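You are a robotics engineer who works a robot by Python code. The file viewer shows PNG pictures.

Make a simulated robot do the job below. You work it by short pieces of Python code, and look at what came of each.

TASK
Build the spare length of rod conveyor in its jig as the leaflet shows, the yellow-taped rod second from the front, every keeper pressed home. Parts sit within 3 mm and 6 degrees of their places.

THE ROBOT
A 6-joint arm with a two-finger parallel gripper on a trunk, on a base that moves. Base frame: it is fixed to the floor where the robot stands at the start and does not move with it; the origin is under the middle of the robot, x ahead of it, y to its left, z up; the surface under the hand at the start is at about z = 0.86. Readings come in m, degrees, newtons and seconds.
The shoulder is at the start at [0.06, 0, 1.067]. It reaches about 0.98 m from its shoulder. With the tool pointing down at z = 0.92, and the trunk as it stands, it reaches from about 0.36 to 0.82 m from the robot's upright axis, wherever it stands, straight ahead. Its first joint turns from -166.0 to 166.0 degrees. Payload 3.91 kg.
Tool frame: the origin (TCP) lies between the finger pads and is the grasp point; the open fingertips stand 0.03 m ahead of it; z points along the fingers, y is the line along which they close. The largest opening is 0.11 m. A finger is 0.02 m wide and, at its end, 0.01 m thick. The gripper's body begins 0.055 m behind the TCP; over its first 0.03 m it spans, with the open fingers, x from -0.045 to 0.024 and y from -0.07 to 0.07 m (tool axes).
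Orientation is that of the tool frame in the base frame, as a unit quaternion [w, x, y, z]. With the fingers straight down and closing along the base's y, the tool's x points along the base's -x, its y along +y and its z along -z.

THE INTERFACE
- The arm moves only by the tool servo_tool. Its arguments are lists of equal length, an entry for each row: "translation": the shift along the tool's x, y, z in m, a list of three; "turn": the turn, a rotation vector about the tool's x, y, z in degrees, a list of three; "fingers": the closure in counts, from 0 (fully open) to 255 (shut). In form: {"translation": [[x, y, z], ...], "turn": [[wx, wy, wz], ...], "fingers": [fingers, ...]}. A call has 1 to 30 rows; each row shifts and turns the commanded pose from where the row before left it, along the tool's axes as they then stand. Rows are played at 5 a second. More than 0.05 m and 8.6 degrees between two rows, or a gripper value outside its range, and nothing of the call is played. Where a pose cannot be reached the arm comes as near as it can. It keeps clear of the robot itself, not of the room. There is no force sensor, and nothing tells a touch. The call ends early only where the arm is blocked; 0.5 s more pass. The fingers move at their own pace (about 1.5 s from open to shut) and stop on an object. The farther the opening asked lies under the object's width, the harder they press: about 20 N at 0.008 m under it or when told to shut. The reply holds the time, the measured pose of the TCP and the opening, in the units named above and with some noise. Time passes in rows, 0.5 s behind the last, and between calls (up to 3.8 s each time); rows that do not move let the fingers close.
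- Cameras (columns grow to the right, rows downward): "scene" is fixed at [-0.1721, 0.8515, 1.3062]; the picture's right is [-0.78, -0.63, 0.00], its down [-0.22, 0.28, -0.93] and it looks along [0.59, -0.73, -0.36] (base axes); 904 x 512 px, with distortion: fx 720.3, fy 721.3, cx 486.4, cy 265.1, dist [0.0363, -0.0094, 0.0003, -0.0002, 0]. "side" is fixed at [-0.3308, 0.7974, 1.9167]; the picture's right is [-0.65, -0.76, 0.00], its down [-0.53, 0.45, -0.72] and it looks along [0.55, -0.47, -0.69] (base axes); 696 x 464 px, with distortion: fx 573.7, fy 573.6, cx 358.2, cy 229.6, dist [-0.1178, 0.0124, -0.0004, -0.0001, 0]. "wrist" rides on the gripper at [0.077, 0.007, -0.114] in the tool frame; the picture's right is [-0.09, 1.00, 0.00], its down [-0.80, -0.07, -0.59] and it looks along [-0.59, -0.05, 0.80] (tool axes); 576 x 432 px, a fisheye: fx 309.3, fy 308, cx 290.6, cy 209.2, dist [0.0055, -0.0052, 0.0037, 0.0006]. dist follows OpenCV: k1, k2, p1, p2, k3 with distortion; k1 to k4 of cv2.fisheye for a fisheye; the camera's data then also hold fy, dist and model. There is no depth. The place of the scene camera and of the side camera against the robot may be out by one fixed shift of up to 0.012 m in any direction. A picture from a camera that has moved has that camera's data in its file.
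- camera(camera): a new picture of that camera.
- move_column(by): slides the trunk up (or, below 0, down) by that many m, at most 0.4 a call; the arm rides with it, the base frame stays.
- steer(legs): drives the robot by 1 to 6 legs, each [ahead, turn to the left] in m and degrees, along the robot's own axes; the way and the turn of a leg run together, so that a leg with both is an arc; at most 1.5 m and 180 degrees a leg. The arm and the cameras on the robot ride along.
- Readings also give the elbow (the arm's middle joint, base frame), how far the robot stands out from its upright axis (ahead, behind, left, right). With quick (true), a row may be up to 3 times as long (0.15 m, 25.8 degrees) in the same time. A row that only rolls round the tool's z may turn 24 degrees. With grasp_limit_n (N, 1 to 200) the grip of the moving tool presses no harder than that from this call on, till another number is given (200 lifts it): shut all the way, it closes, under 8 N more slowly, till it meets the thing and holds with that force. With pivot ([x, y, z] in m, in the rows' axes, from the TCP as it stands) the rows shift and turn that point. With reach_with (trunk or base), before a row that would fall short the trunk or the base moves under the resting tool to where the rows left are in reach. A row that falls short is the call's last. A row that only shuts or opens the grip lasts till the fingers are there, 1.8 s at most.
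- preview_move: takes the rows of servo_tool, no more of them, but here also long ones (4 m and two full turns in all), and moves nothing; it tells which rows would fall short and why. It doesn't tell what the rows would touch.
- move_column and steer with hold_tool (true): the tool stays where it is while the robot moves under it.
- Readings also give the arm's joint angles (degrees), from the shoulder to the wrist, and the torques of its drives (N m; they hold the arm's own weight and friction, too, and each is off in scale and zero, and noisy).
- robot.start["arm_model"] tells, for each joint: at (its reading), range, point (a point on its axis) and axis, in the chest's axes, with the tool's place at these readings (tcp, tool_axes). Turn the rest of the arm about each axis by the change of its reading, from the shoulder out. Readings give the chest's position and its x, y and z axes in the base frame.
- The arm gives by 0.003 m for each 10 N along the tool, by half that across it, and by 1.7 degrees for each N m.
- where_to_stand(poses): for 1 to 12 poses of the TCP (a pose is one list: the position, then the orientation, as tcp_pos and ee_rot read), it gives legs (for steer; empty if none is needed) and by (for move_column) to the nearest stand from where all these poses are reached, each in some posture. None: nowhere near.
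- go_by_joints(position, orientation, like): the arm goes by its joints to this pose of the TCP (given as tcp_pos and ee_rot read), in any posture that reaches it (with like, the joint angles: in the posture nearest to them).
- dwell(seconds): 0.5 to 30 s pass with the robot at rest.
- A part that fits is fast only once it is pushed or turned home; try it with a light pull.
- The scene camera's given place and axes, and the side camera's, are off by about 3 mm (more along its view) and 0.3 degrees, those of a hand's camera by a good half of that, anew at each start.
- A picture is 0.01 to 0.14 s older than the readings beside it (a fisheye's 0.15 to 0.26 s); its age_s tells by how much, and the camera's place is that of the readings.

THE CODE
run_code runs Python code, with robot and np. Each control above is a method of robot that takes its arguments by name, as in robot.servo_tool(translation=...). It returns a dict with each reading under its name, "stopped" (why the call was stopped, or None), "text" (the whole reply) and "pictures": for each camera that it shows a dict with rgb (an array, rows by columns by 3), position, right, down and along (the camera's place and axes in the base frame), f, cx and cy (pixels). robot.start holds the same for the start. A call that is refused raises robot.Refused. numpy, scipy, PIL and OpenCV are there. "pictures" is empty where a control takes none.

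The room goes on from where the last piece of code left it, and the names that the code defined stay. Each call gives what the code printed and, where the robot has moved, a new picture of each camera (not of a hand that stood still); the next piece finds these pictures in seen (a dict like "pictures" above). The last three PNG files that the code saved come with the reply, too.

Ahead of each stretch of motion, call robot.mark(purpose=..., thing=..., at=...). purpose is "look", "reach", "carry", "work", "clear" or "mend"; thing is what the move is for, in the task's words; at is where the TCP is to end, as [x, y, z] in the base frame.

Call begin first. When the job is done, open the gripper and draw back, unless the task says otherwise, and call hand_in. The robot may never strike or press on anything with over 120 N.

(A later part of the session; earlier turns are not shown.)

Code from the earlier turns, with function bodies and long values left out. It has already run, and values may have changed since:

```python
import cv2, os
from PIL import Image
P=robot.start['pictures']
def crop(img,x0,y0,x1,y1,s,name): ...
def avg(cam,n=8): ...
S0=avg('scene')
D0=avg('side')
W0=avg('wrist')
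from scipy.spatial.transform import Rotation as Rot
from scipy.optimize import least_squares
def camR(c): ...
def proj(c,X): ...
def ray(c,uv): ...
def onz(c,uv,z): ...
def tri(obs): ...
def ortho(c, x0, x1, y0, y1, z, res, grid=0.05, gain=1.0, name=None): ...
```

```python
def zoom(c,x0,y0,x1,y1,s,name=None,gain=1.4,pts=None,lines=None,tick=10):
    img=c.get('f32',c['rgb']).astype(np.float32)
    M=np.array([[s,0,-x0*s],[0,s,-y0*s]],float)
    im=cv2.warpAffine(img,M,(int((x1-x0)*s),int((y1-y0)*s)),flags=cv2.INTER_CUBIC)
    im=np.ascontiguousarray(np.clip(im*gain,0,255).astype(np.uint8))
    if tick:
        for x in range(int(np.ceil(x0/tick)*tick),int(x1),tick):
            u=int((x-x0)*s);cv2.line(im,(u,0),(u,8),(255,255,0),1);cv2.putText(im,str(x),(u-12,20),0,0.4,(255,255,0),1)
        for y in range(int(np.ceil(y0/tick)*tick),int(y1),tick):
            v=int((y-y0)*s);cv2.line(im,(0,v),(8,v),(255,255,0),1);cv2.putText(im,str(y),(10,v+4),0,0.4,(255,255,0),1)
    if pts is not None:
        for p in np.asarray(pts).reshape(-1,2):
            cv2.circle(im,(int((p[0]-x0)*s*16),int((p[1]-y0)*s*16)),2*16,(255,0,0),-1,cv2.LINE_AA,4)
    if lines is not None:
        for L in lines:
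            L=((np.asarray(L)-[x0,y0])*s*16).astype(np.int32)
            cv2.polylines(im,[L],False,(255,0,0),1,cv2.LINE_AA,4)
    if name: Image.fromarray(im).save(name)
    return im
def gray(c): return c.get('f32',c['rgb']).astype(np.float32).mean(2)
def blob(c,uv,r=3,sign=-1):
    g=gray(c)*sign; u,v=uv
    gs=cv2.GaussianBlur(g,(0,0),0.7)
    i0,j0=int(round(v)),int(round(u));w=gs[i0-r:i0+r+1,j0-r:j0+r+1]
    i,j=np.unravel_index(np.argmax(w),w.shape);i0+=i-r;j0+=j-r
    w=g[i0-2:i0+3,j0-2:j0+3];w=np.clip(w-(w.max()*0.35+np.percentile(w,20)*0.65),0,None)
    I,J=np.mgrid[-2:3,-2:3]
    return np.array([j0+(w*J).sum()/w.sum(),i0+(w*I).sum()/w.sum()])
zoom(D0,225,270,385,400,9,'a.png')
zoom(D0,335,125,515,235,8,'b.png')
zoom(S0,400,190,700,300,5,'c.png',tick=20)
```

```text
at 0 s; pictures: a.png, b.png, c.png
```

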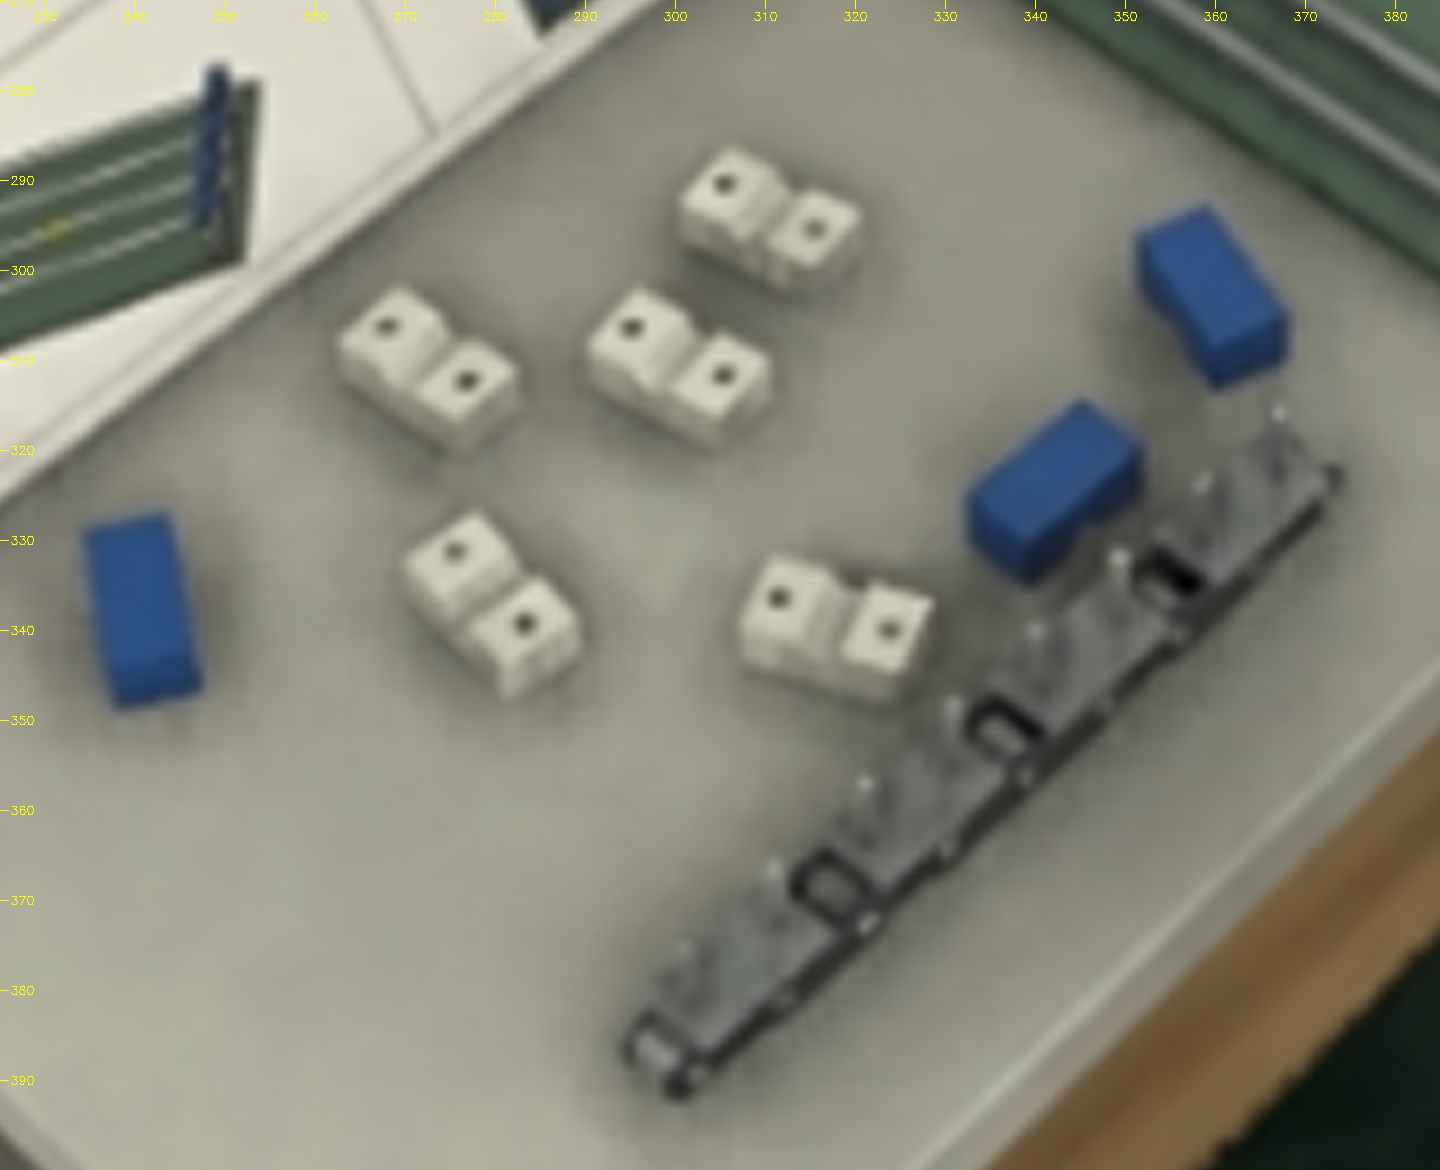

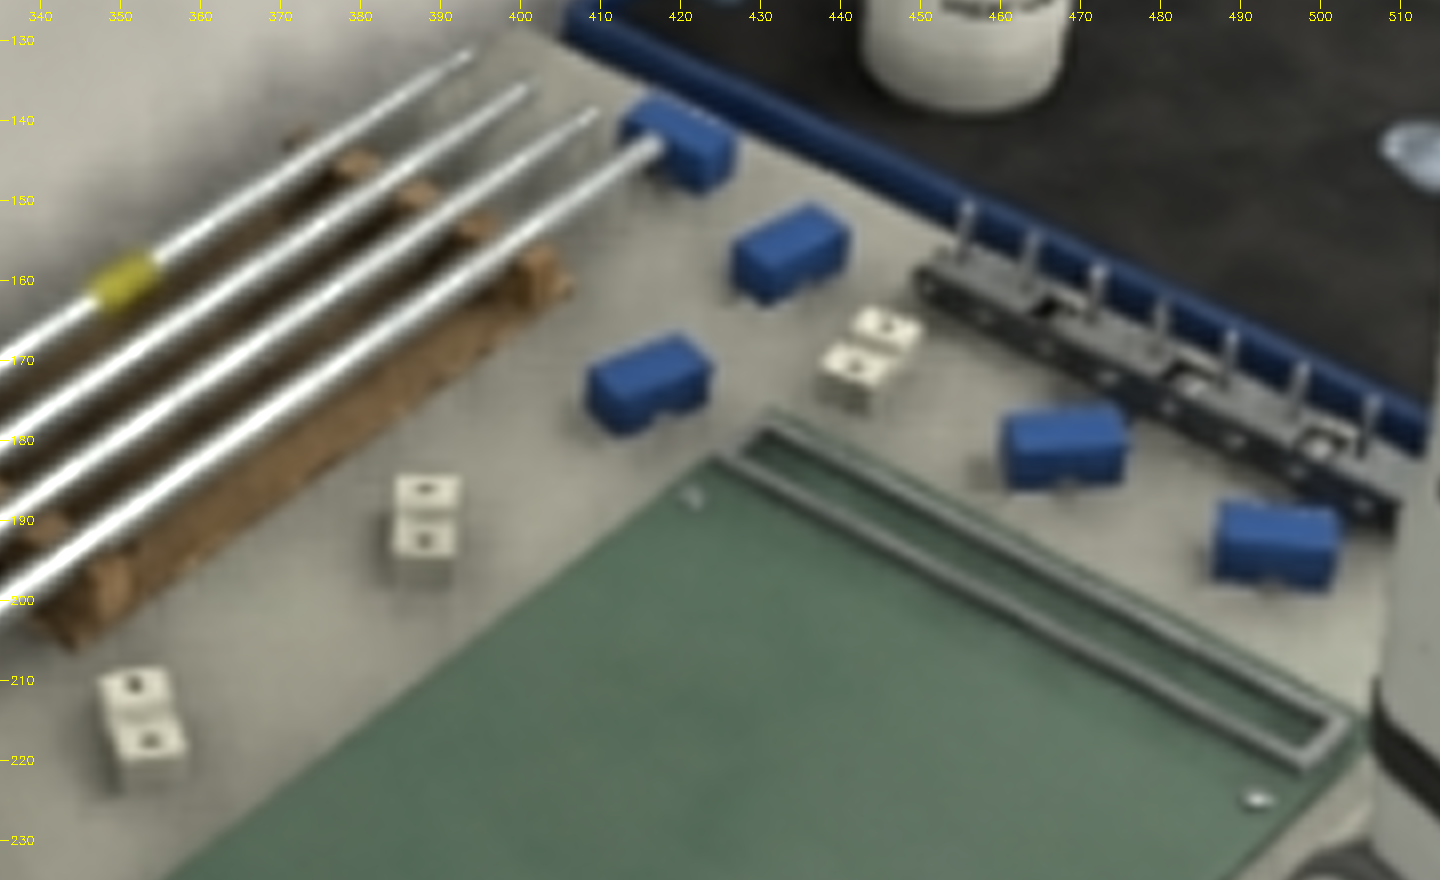

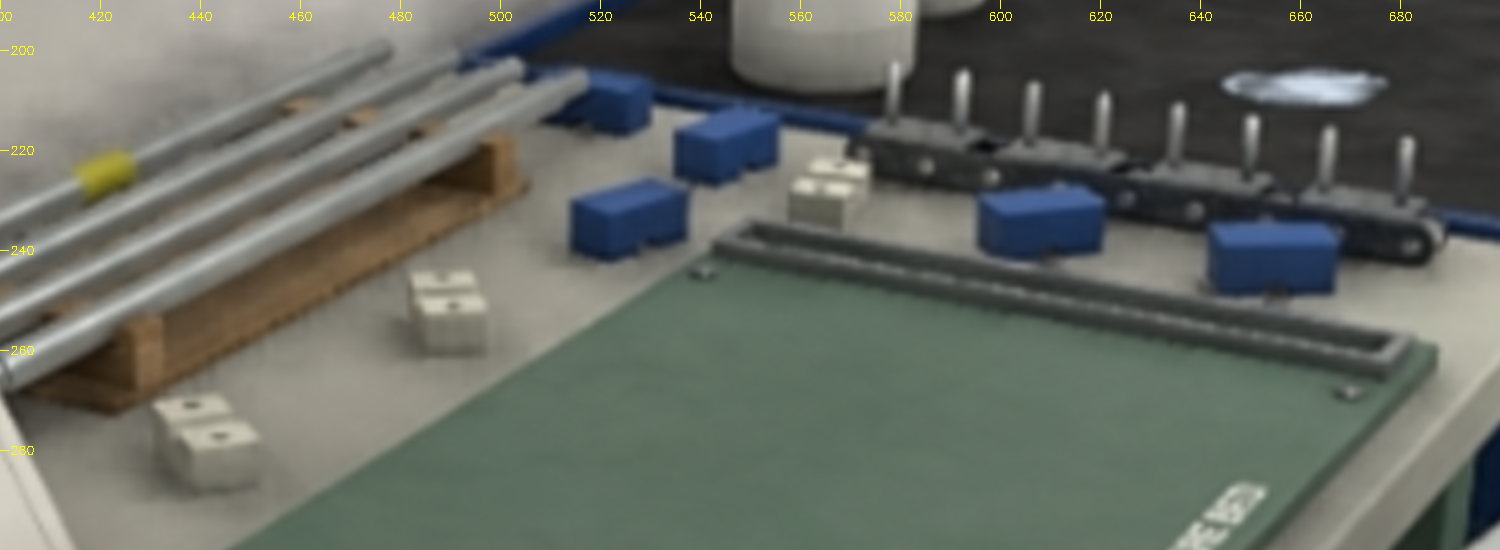

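```python
def cz(p,x0,y0,s): return np.array([x0+p[0]/s,y0+p[1]/s])
def cc(p,x0,y0,s): return np.array([x0+(p[0]+.5)/s-.5,y0+(p[1]+.5)/s-.5])
CAM={'S':S0,'D':D0,'W0':W0}
OBS=[] # (cam,name,uv,sigma)
sS={1:[(724,138),(819,156)],2:[(652,235),(752,256)],3:[(399,260),(490,287)],4:[(496,403),(581,445)],5:[(848,395),(969,404)]}
sD={1:[(724,184),(815,229)],2:[(631,327),(724,375)],3:[(386,325),(467,380)],4:[(455,552),(524,623)],5:[(778,597),(889,629)]}
for k in sS:
    for j in (0,1):
        n='S%d%s'%(k,'ab'[j])
        OBS.append(('S',n,blob(S0,cc(sS[k][j],220,330,4.5),1),0.3));OBS.append(('D',n,blob(D0,cz(sD[k][j],225,270,9),1),0.3))
t={6:([(191,405),(220,436)],[(134,684),(150,741)],[(1094,409),(1126,359)]),7:([(441,278),(455,306)],[(425,488),(424,540)],[(791,445),(834,400)]),8:([(845,165),(826,187)],[(886,327),(855,367)],[(341,404),(397,377)])}
for k in t:
    for j in (0,1):
        n='S%d%s'%(k,'ab'[j])
        OBS+= [('S',n,cz(t[k][0][j],400,190,5),0.4),('D',n,cz(t[k][1][j],335,125,8),0.3),('W0',n,blob(W0,cc(t[k][2][j],100,0,3.2),1),0.3)]
for i,(a,b) in enumerate(zip([(828,598),(912,522),(994,452),(1068,386),(1137,324),(1203,266),(1265,213),(1324,162)],[(684,946),(774,868),(865,782),(953,704),(1037,630),(1119,556),(1203,483),(1279,412)])):
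    OBS+=[('S','CL%d'%i,cc(a,220,330,4.5),0.6),('D','CL%d'%i,cz(b,225,270,9),0.6)]
for i,(a,b) in enumerate(zip([(895,65),(963,72),(1033,85),(1104,95),(1179,105),(1252,117),(1329,128),(1407,140)],[(967,205),(1032,233),(1099,267),(1163,302),(1231,333),(1301,367),(1373,398)])):
    OBS+=[('S','CR%d'%i,cz(a,400,190,5),0.7),('D','CR%d'%i,cz(b,335,125,8),0.7)]
# screws
OBS+=[('S','scBR',cz((703,272),400,190,5),0.7),('D','scBR',cz((692,496),335,125,8),0.7),('W0','scBR',cc((615,325),100,0,3.2),0.6),
      ('S','scFR',cz((1348,392),400,190,5),0.7),('D','scFR',cz((1257,799),335,125,8),0.7),
      ('S','scBL',cc((271,622),380,170,4.5),0.7),('W0','scBL',cc((1286,233),100,0,3.2),0.6)]
def adj(c,dp,dr):
    q=dict(c);M=camR(c)@Rot.from_rotvec(dr).as_matrix().T
    q['right'],q['down'],q['along']=M;q['position']=np.asarray(c['position'])+dp;return q
def BA0():
    names=sorted({o[1] for o in OBS});idx={n:i for i,n in enumerate(names)}
    X0=np.array([tri([(CAM[o[0]],o[2]) for o in OBS if o[1]==n])[0] for n in names])
    def un(p):
        sh=p[:3];cs={}
        for i,k in enumerate(CAM): cs[k]=adj(CAM[k],p[3+6*i:6+6*i]+(sh if k in'SD' else 0),p[6+6*i:9+6*i])
        return cs,p[21:].reshape(-1,3)
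    def f(p):
        cs,X=un(p);r=[p[:3]/0.006]
        for i,k in enumerate(CAM):
            s=1 if k in 'SD' else .5
            r+=[p[3+6*i:6+6*i]/(0.003*s),p[6+6*i:9+6*i]/np.radians(.25*s)]
        for k,n,uv,s in OBS: r.append((proj(cs[k],X[idx[n]])-uv)/s)
        z=np.array([X[idx[n],2] for n in names if n[0]=='S']);r.append((z-z.mean())/0.0002)
        z=np.array([X[idx[n],2] for n in names if n[0]=='C']);r.append((z-z.mean())/0.0005)
        return np.concatenate(r)
    s=least_squares(f,np.r_[np.zeros(21),X0.ravel()],x_scale=0.001)
    cs,X=un(s.x);print(s.cost,s.x[:21]);return cs,{n:X[idx[n]] for n in names}
CS,PT=BA0()
for n in PT: print(n,PT[n])
for k in range(1,9):
    a,b=PT['S%da'%k],PT['S%db'%k];print(k,(a+b)/2,np.linalg.norm(a-b),np.degrees(np.arctan2(*(a-b)[1::-1])))
```

```text
15.109238131429814 [-0.0077 -0.004  -0.0065 -0.0029 -0.0018 -0.0018  0.0034 -0.0014 -0.0013  0.0009  0.0008  0.0002 -0.0031  0.0019  0.0014  0.0005  0.0002  0.0004  0.0004
 -0.0007 -0.0013]
CL0 [0.2143 0.4737 0.903 ]
CL1 [0.2184 0.4453 0.9031]
CL2 [0.2226 0.4158 0.903 ]
CL3 [0.2269 0.3869 0.903 ]
CL4 [0.2311 0.3583 0.903 ]
CL5 [0.2351 0.3294 0.9031]
CL6 [0.239  0.3005 0.903 ]
CL7 [0.2429 0.2718 0.903 ]
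CR0 [ 0.5374 -0.3345  0.9029]
CR1 [ 0.5103 -0.3408  0.903 ]
CR2 [ 0.4803 -0.3435  0.9029]
CR3 [ 0.4513 -0.3464  0.903 ]
CR4 [ 0.4226 -0.3517  0.903 ]
CR5 [ 0.3938 -0.3554  0.903 ]
CR6 [ 0.3654 -0.3611  0.9029]
S1a [0.4117 0.3187 0.8729]
S1b [0.3835 0.31   0.8729]
S2a [0.3879 0.3658 0.8729]
S2b [0.36   0.3571 0.8729]
S3a [0.4291 0.4141 0.8729]
S3b [0.4002 0.4083 0.8729]
S4a [0.3591 0.4409 0.8728]
S4b [0.3296 0.4404 0.8729]
S5a [0.296  0.3875 0.8729]
S5b [0.2706 0.3726 0.8729]
S6a [0.5577 0.0544 0.8729]
S6b [0.5322 0.0686 0.8729]
S7a [ 0.5715 -0.0923  0.8729]
S7b [ 0.5503 -0.0726  0.8729]
S8a [ 0.5314 -0.2896  0.8729]
S8b [ 0.5219 -0.2622  0.8729]
scBL [0.465  0.1529 0.8694]
scBR [ 0.5105 -0.166   0.8682]
scFR [ 0.2775 -0.2005  0.8676]
1 [0.3976 0.3144 0.8729] 0.029475087780715094 17.216882862303997
2 [0.374  0.3614 0.8729] 0.02924194488747578 17.25134996616808
3 [0.4146 0.4112 0.8729] 0.02948312351418836 11.377447834269558
4 [0.3443 0.4407 0.8729] 0.029542331957046232 0.9329880652667691
5 [0.2833 0.3801 0.8729] 0.029426832558114655 30.45375626461676
6 [0.545  0.0615 0.8729] 0.02911454271260066 -29.193336278576638
7 [ 0.5609 -0.0825  0.8729] 0.028875231252949773 -42.90899921118152
8 [ 0.5266 -0.2759  0.8729] 0.029070909325916595 -70.88309432347911
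at 0 s; pictures: none, as the robot has not moved
```

```python
S,D,W=CS['S'],CS['D'],CS['W0']
zoom(S,400,295,610,385,7,'a.png',gain=1.8)
zoom(D,315,240,435,325,11,'b.png',gain=1.8)
zoom(S,380,345,540,512,8,'c.png',gain=2.0)
```

```text
at 0 s; pictures: a.png, b.png, c.png
```

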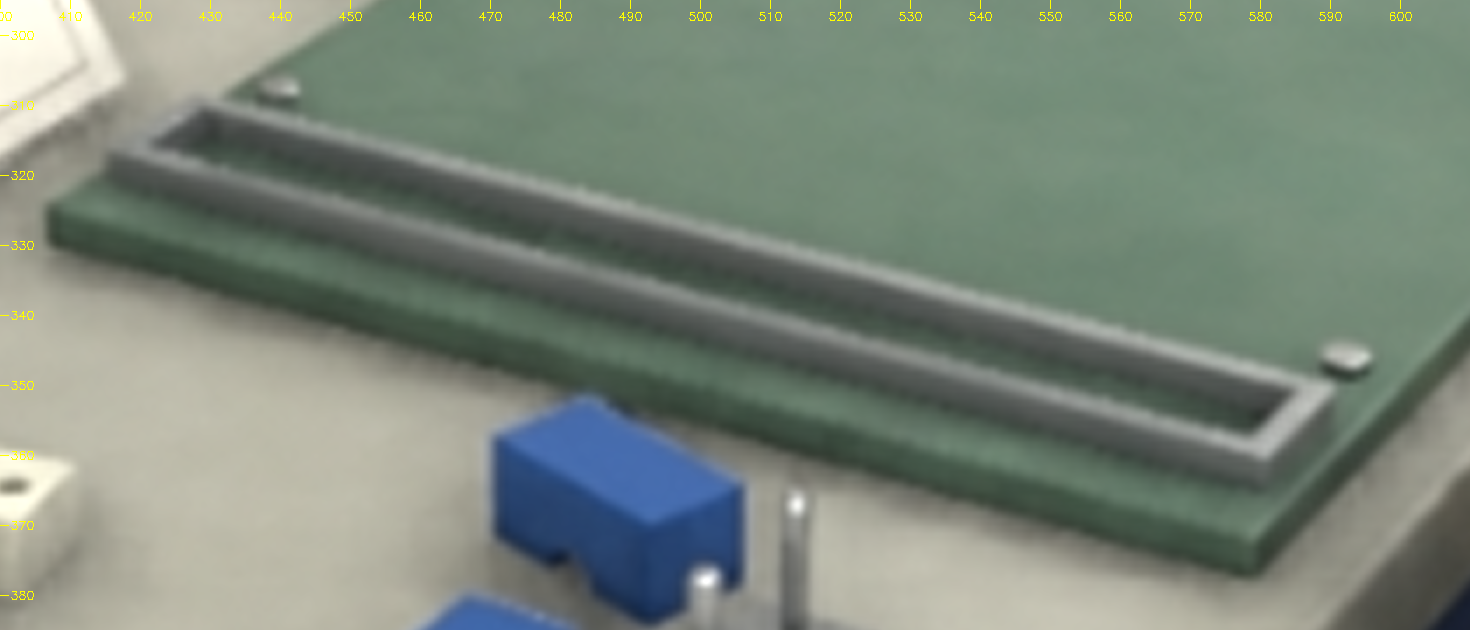

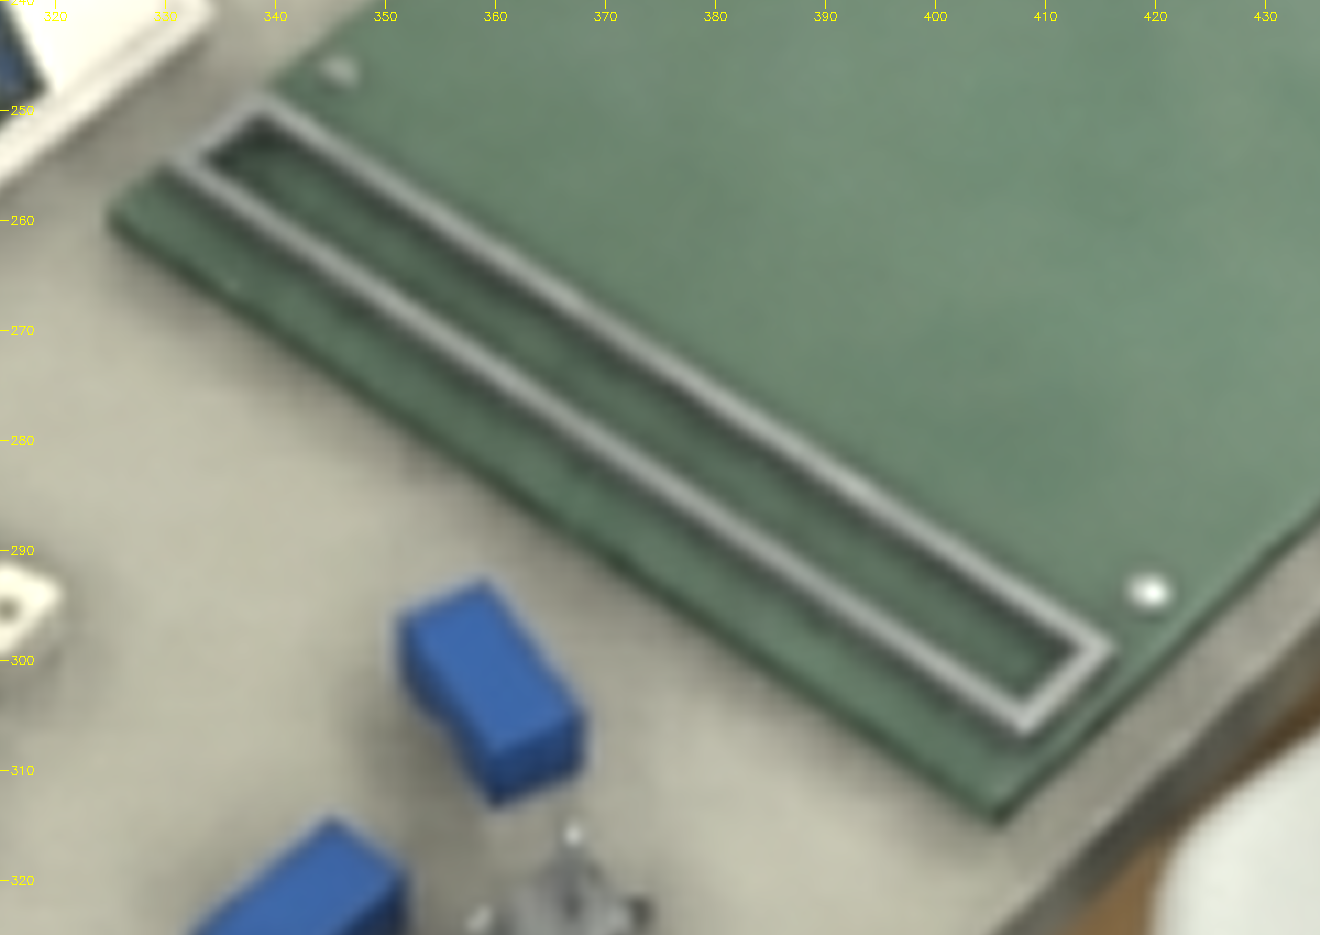

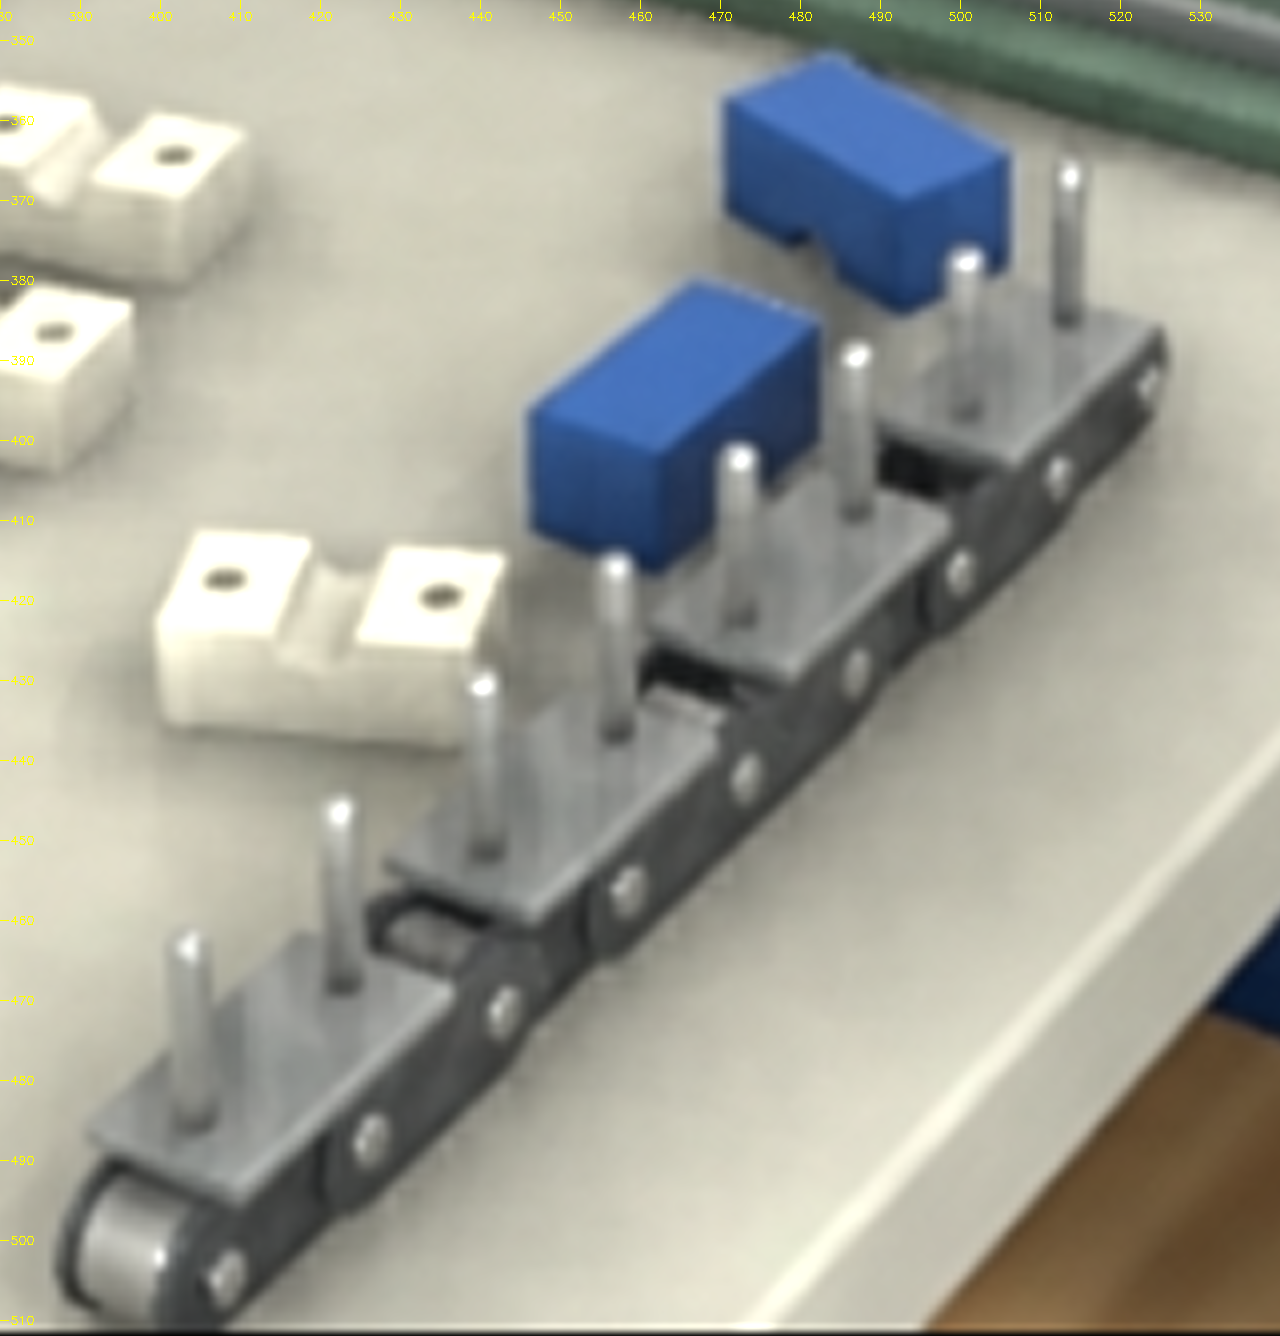

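```python
A=lambda p:cz(p,400,295,7);B=lambda p:cz(p,315,240,11);C=lambda p:cz(p,380,345,8)
print('track outer top corners')
for a,b in [((108,151),(168,160)),((203,96),(262,90)),((1335,387),(1116,647)),((1268,452),(1026,736))]:
    print(tri([(S,A(a)),(D,B(b))]))
print('inner')
for a,b in [((148,147),(200,160)),((211,110),(262,112)),((1296,393),(1082,650)),((1257,436),(1023,708))]:
    print(tri([(S,A(a)),(D,B(b))]))
print('plate corners')
for a,b in [((48,210),(108,212)),((1254,540),(1000,808))]:
    print(tri([(S,A(a)),(D,B(b))]))
print('keeper')
for a,b in [((494,437),(398,615)),((585,395),(484,580)),((745,484),(585,714)),((650,523),(497,757)),((650,625),(495,808))]:
    print(tri([(S,A(a)),(D,B(b))]))
def onplane(c,uv,p0,n):
    r=ray(c,uv)[0];p=np.asarray(c['position']);return p+r*((np.asarray(p0)-p)@n)/(r@n)
cl=np.array([PT['CL%d'%i] for i in range(8)]);c0=cl.mean(0);u=cl[-1]-cl[0];u[2]=0;u/=np.linalg.norm(u);v=np.array([-u[1],u[0],0])
print(c0,u,v)
def loc(X): d=X-c0;return np.array([d@u,d@v,X[2]])
for p in [(193,1118),(343,985),(486,851),(617,733),(740,618),(857,513),(966,410),(1067,318)]: print('pin base',loc(onplane(S,C(p),c0,v)))
for p in [(190,930),(341,797),(1070,158)]: print('pin top',loc(onplane(S,C(p),c0,v)))
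for p in [(85,1130),(240,1188),(455,987),(300,932),(383,860),(528,908),(722,738),(1162,326),(1010,452),(790,670),(950,517)]: print('plate',loc(onz(S,C(p),0.8775)))
for p in [(225,1277),(371,1140),(504,1010),(627,888),(746,778),(856,672),(959,573),(1058,477),(1148,385)]: print('rivet',loc(onplane(S,C(p),c0-0.011*v,v)))
```

```text
track outer top corners
(array([0.4654, 0.2015, 0.873 ]), [array([0.3, 0.1]), array([-0.2, -0.1])])
(array([0.4685, 0.1712, 0.8733]), [array([0.1, 0. ]), array([-0.1, -0. ])])
(array([0.2232, 0.1367, 0.8735]), [array([0.1, 0.1]), array([-0.1, -0. ])])
(array([0.2166, 0.1698, 0.8765]), [array([0.2, 0.1]), array([-0.1, -0.1])])
inner
(array([0.46  , 0.1961, 0.8735]), [array([0.1, 0. ]), array([-0., -0.])])
(array([0.4625, 0.1756, 0.8736]), [array([-0.1, -0. ]), array([0.1, 0. ])])
(array([0.2275, 0.1427, 0.8732]), [array([0.2, 0.1]), array([-0.1, -0.1])])
(array([0.2226, 0.1644, 0.8755]), [array([-0.1, -0. ]), array([0., 0.])])
plate corners
(array([0.4664, 0.2181, 0.8661]), [array([0.1, 0. ]), array([-0.1, -0. ])])
(array([0.2121, 0.1806, 0.8655]), [array([0.2, 0.1]), array([-0.1, -0.1])])
keeper
(array([0.3264, 0.2484, 0.8758]), [array([-0., -0.]), array([0., 0.])])
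(array([0.3209, 0.2295, 0.8779]), [array([0.2, 0. ]), array([-0.1, -0. ])])
(array([0.2799, 0.2366, 0.8773]), [array([0.1, 0. ]), array([-0.1, -0. ])])
(array([0.2827, 0.2587, 0.8783]), [array([0.4, 0.1]), array([-0.2, -0.1])])
(array([0.2848, 0.2567, 0.8572]), [array([0., 0.]), array([-0., -0.])])
[0.2288 0.3727 0.903 ] [ 0.1406 -0.9901  0.    ] [0.9901 0.1406 0.    ]
pin base [-0.1027  0.      0.8794]
pin base [-0.0737  0.      0.8788]
pin base [-0.0441 -0.      0.8791]
pin base [-0.015  -0.      0.8787]
pin base [0.0141 0.     0.8789]
pin base [ 0.0437 -0.      0.8785]
pin base [ 0.073 -0.     0.879]
pin base [0.1018 0.     0.8788]
pin top [-0.1015  0.      0.9039]
pin top [-0.0727  0.      0.904 ]
pin top [ 0.1021 -0.      0.9042]
plate [-0.1085  0.0108  0.8775]
plate [-0.1077 -0.0102  0.8775]
plate [-0.066  -0.0105  0.8775]
plate [-0.0667  0.0113  0.8775]
plate [-0.0501  0.011   0.8775]
plate [-0.0491 -0.0095  0.8775]
plate [-0.0078 -0.011   0.8775]
plate [ 0.1087 -0.0116  0.8775]
plate [ 0.0687 -0.0093  0.8775]
plate [ 0.0092 -0.0106  0.8775]
plate [ 0.0506 -0.0104  0.8775]
rivet [-0.1121 -0.011   0.8689]
rivet [-0.0842 -0.011   0.8683]
rivet [-0.0569 -0.011   0.8685]
rivet [-0.03  -0.011  0.869]
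rivet [-0.0023 -0.011   0.8683]
rivet [ 0.0249 -0.011   0.8683]
rivet [ 0.0519 -0.011   0.8683]
rivet [ 0.0794 -0.011   0.8684]
rivet [ 0.1058 -0.011   0.8693]
at 0 s; pictures: none, as the robot has not moved
```

```python
zoom(S,500,0,660,125,8,'a.png',gain=1.6)
zoom(D,390,0,530,140,8,'b.png',gain=1.6)
zoom(W,0,100,576,432,2.6,'c.png',gain=1.4,tick=20)
def Rdown(yaw):
    # yaw=0: start orientation (tool x = -X, tool y=+Y)
    return Rot.from_euler('z',yaw,degrees=True).as_matrix()@np.diag([-1.,1,-1])
def quat(R):
    q=Rot.from_matrix(R).as_quat();return [q[3],q[0],q[1],q[2]]
def pose(p,yaw): return [float(x) for x in list(p)+quat(Rdown(yaw))]
ps=[pose((0.229,0.373,0.899),-82),pose((0.255,0.158,0.92),8),pose((0.305,-0.225,0.92),8),pose((0.28,-0.035,0.92),98),pose((0.28,-0.035,1.0),98),pose((0.71,-0.07,0.91),98),pose((0.66,-0.31,0.895),5),pose((0.40,0.51,0.895),-20),pose((0.71,-0.07,1.0),98)]
print(robot.where_to_stand(poses=ps)['text'])
```

```text
legs: [[0.0, 45.0], [-0.1061, 0.0], [0.0, -45.0]]
by: 0.1
at 0 s; pictures: scene, wrist, side, a.png, b.png, c.png
```

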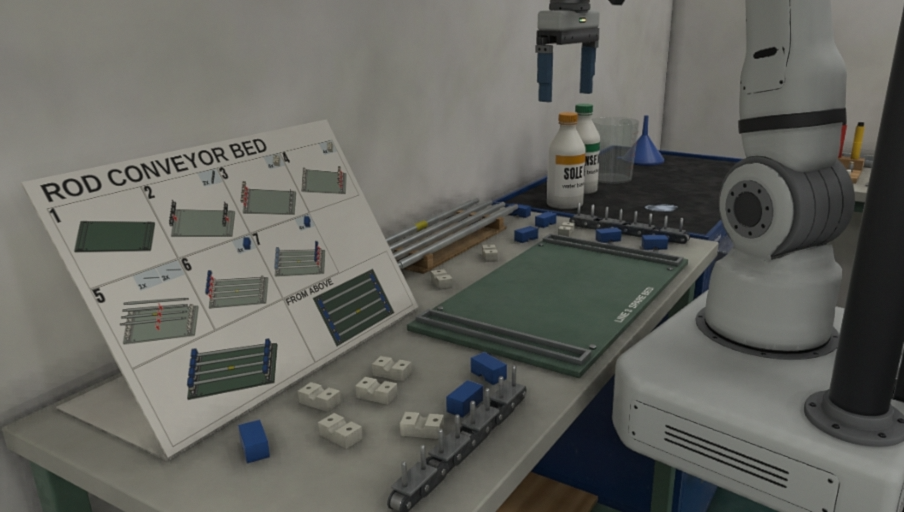

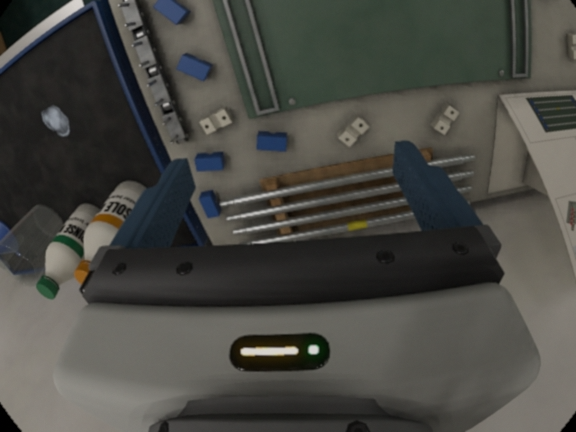

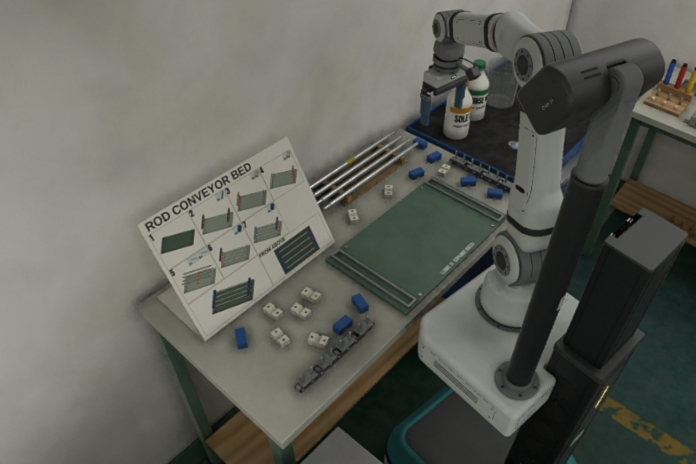

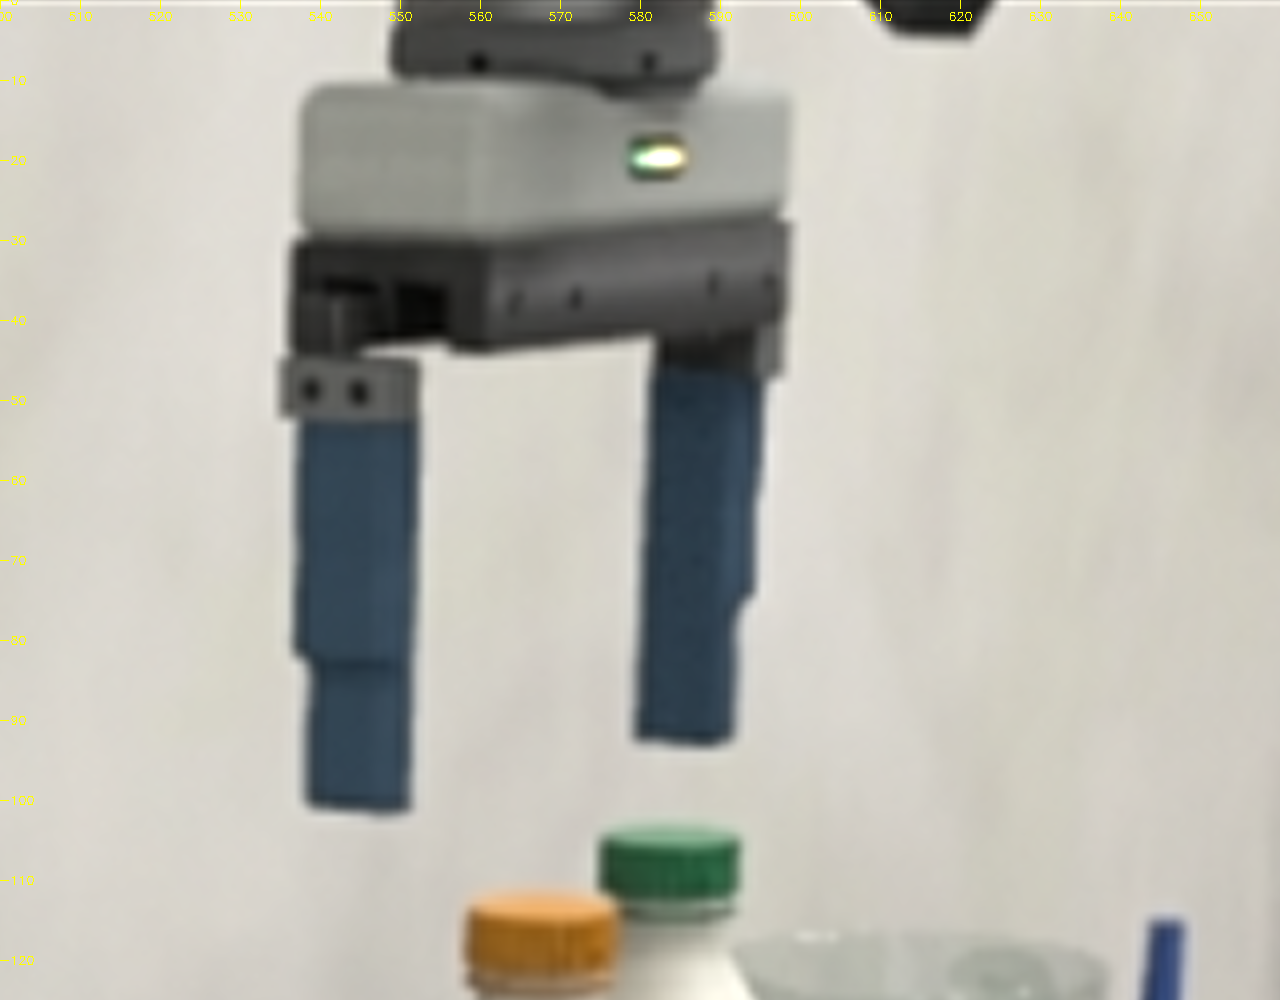

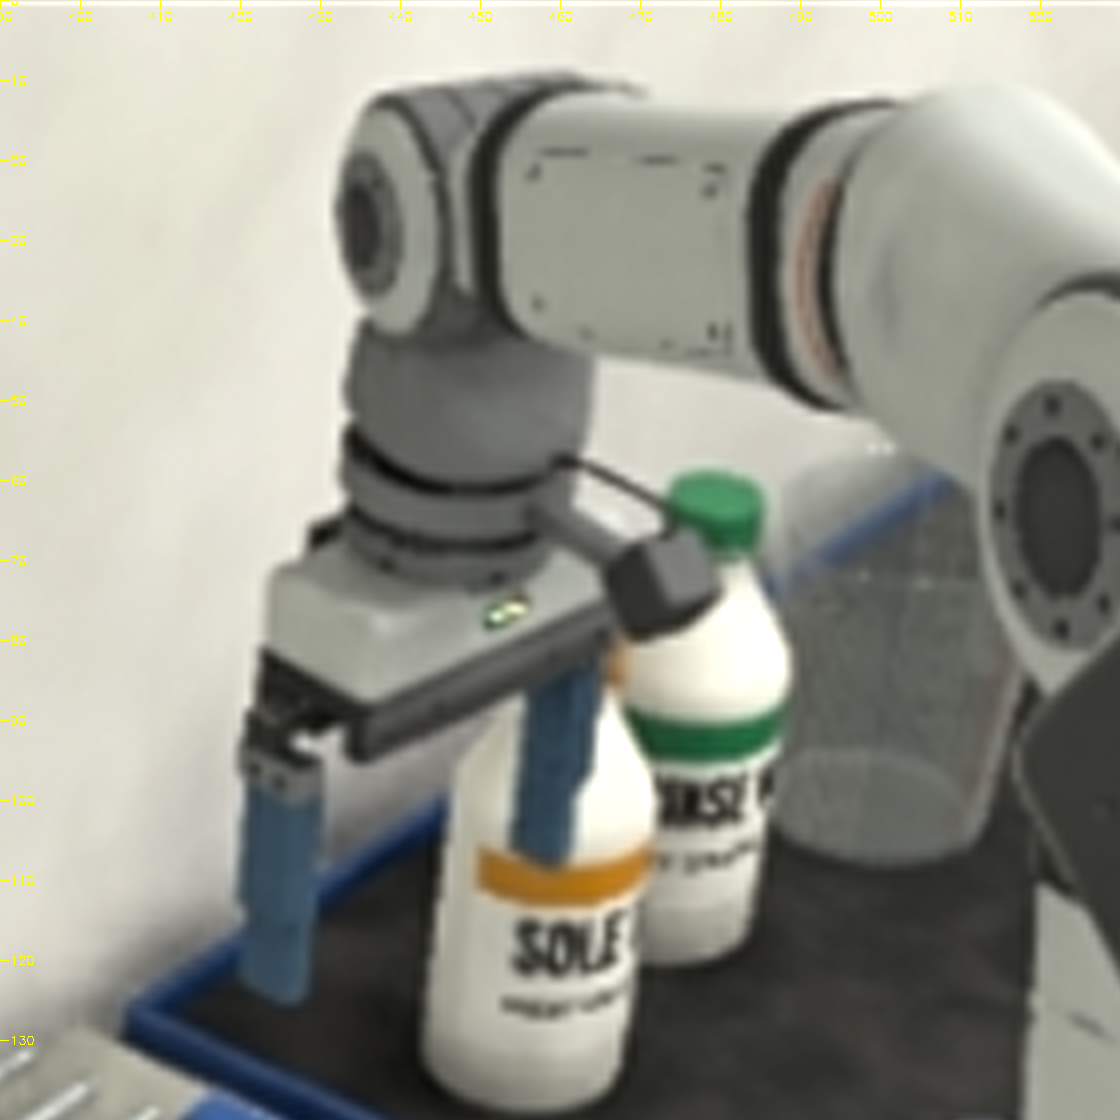

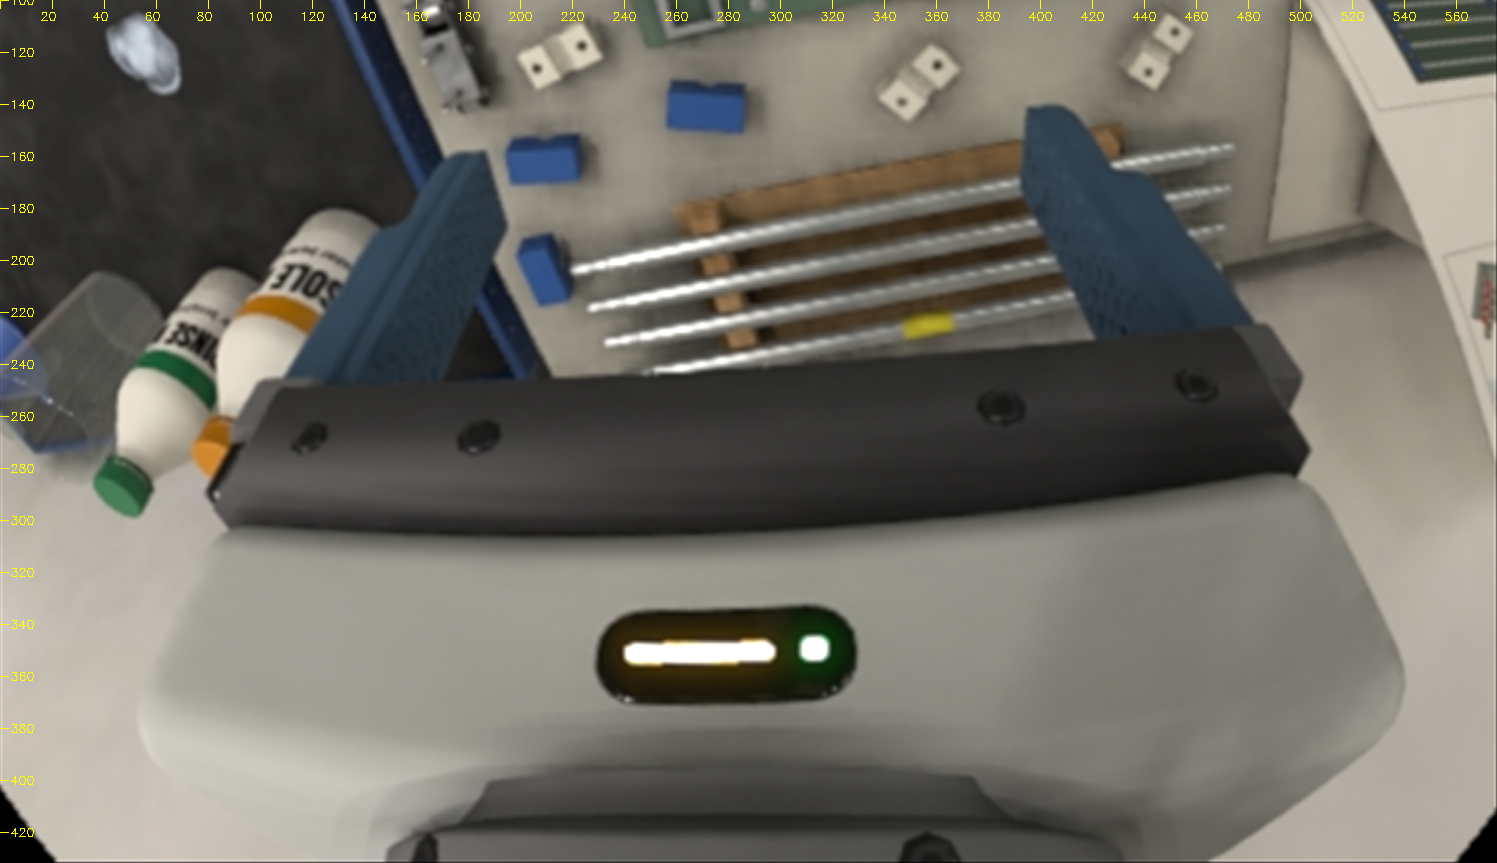

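```python
zoom(D,100,260,340,464,5.5,'a.png',gain=2.0,tick=20)
zoom(S,0,380,240,512,6,'b.png',gain=2.0,tick=20)
zoom(D,290,90,440,230,8,'c.png',gain=1.5,tick=10)
```

```text
at 0 s; pictures: a.png, b.png, c.png
```

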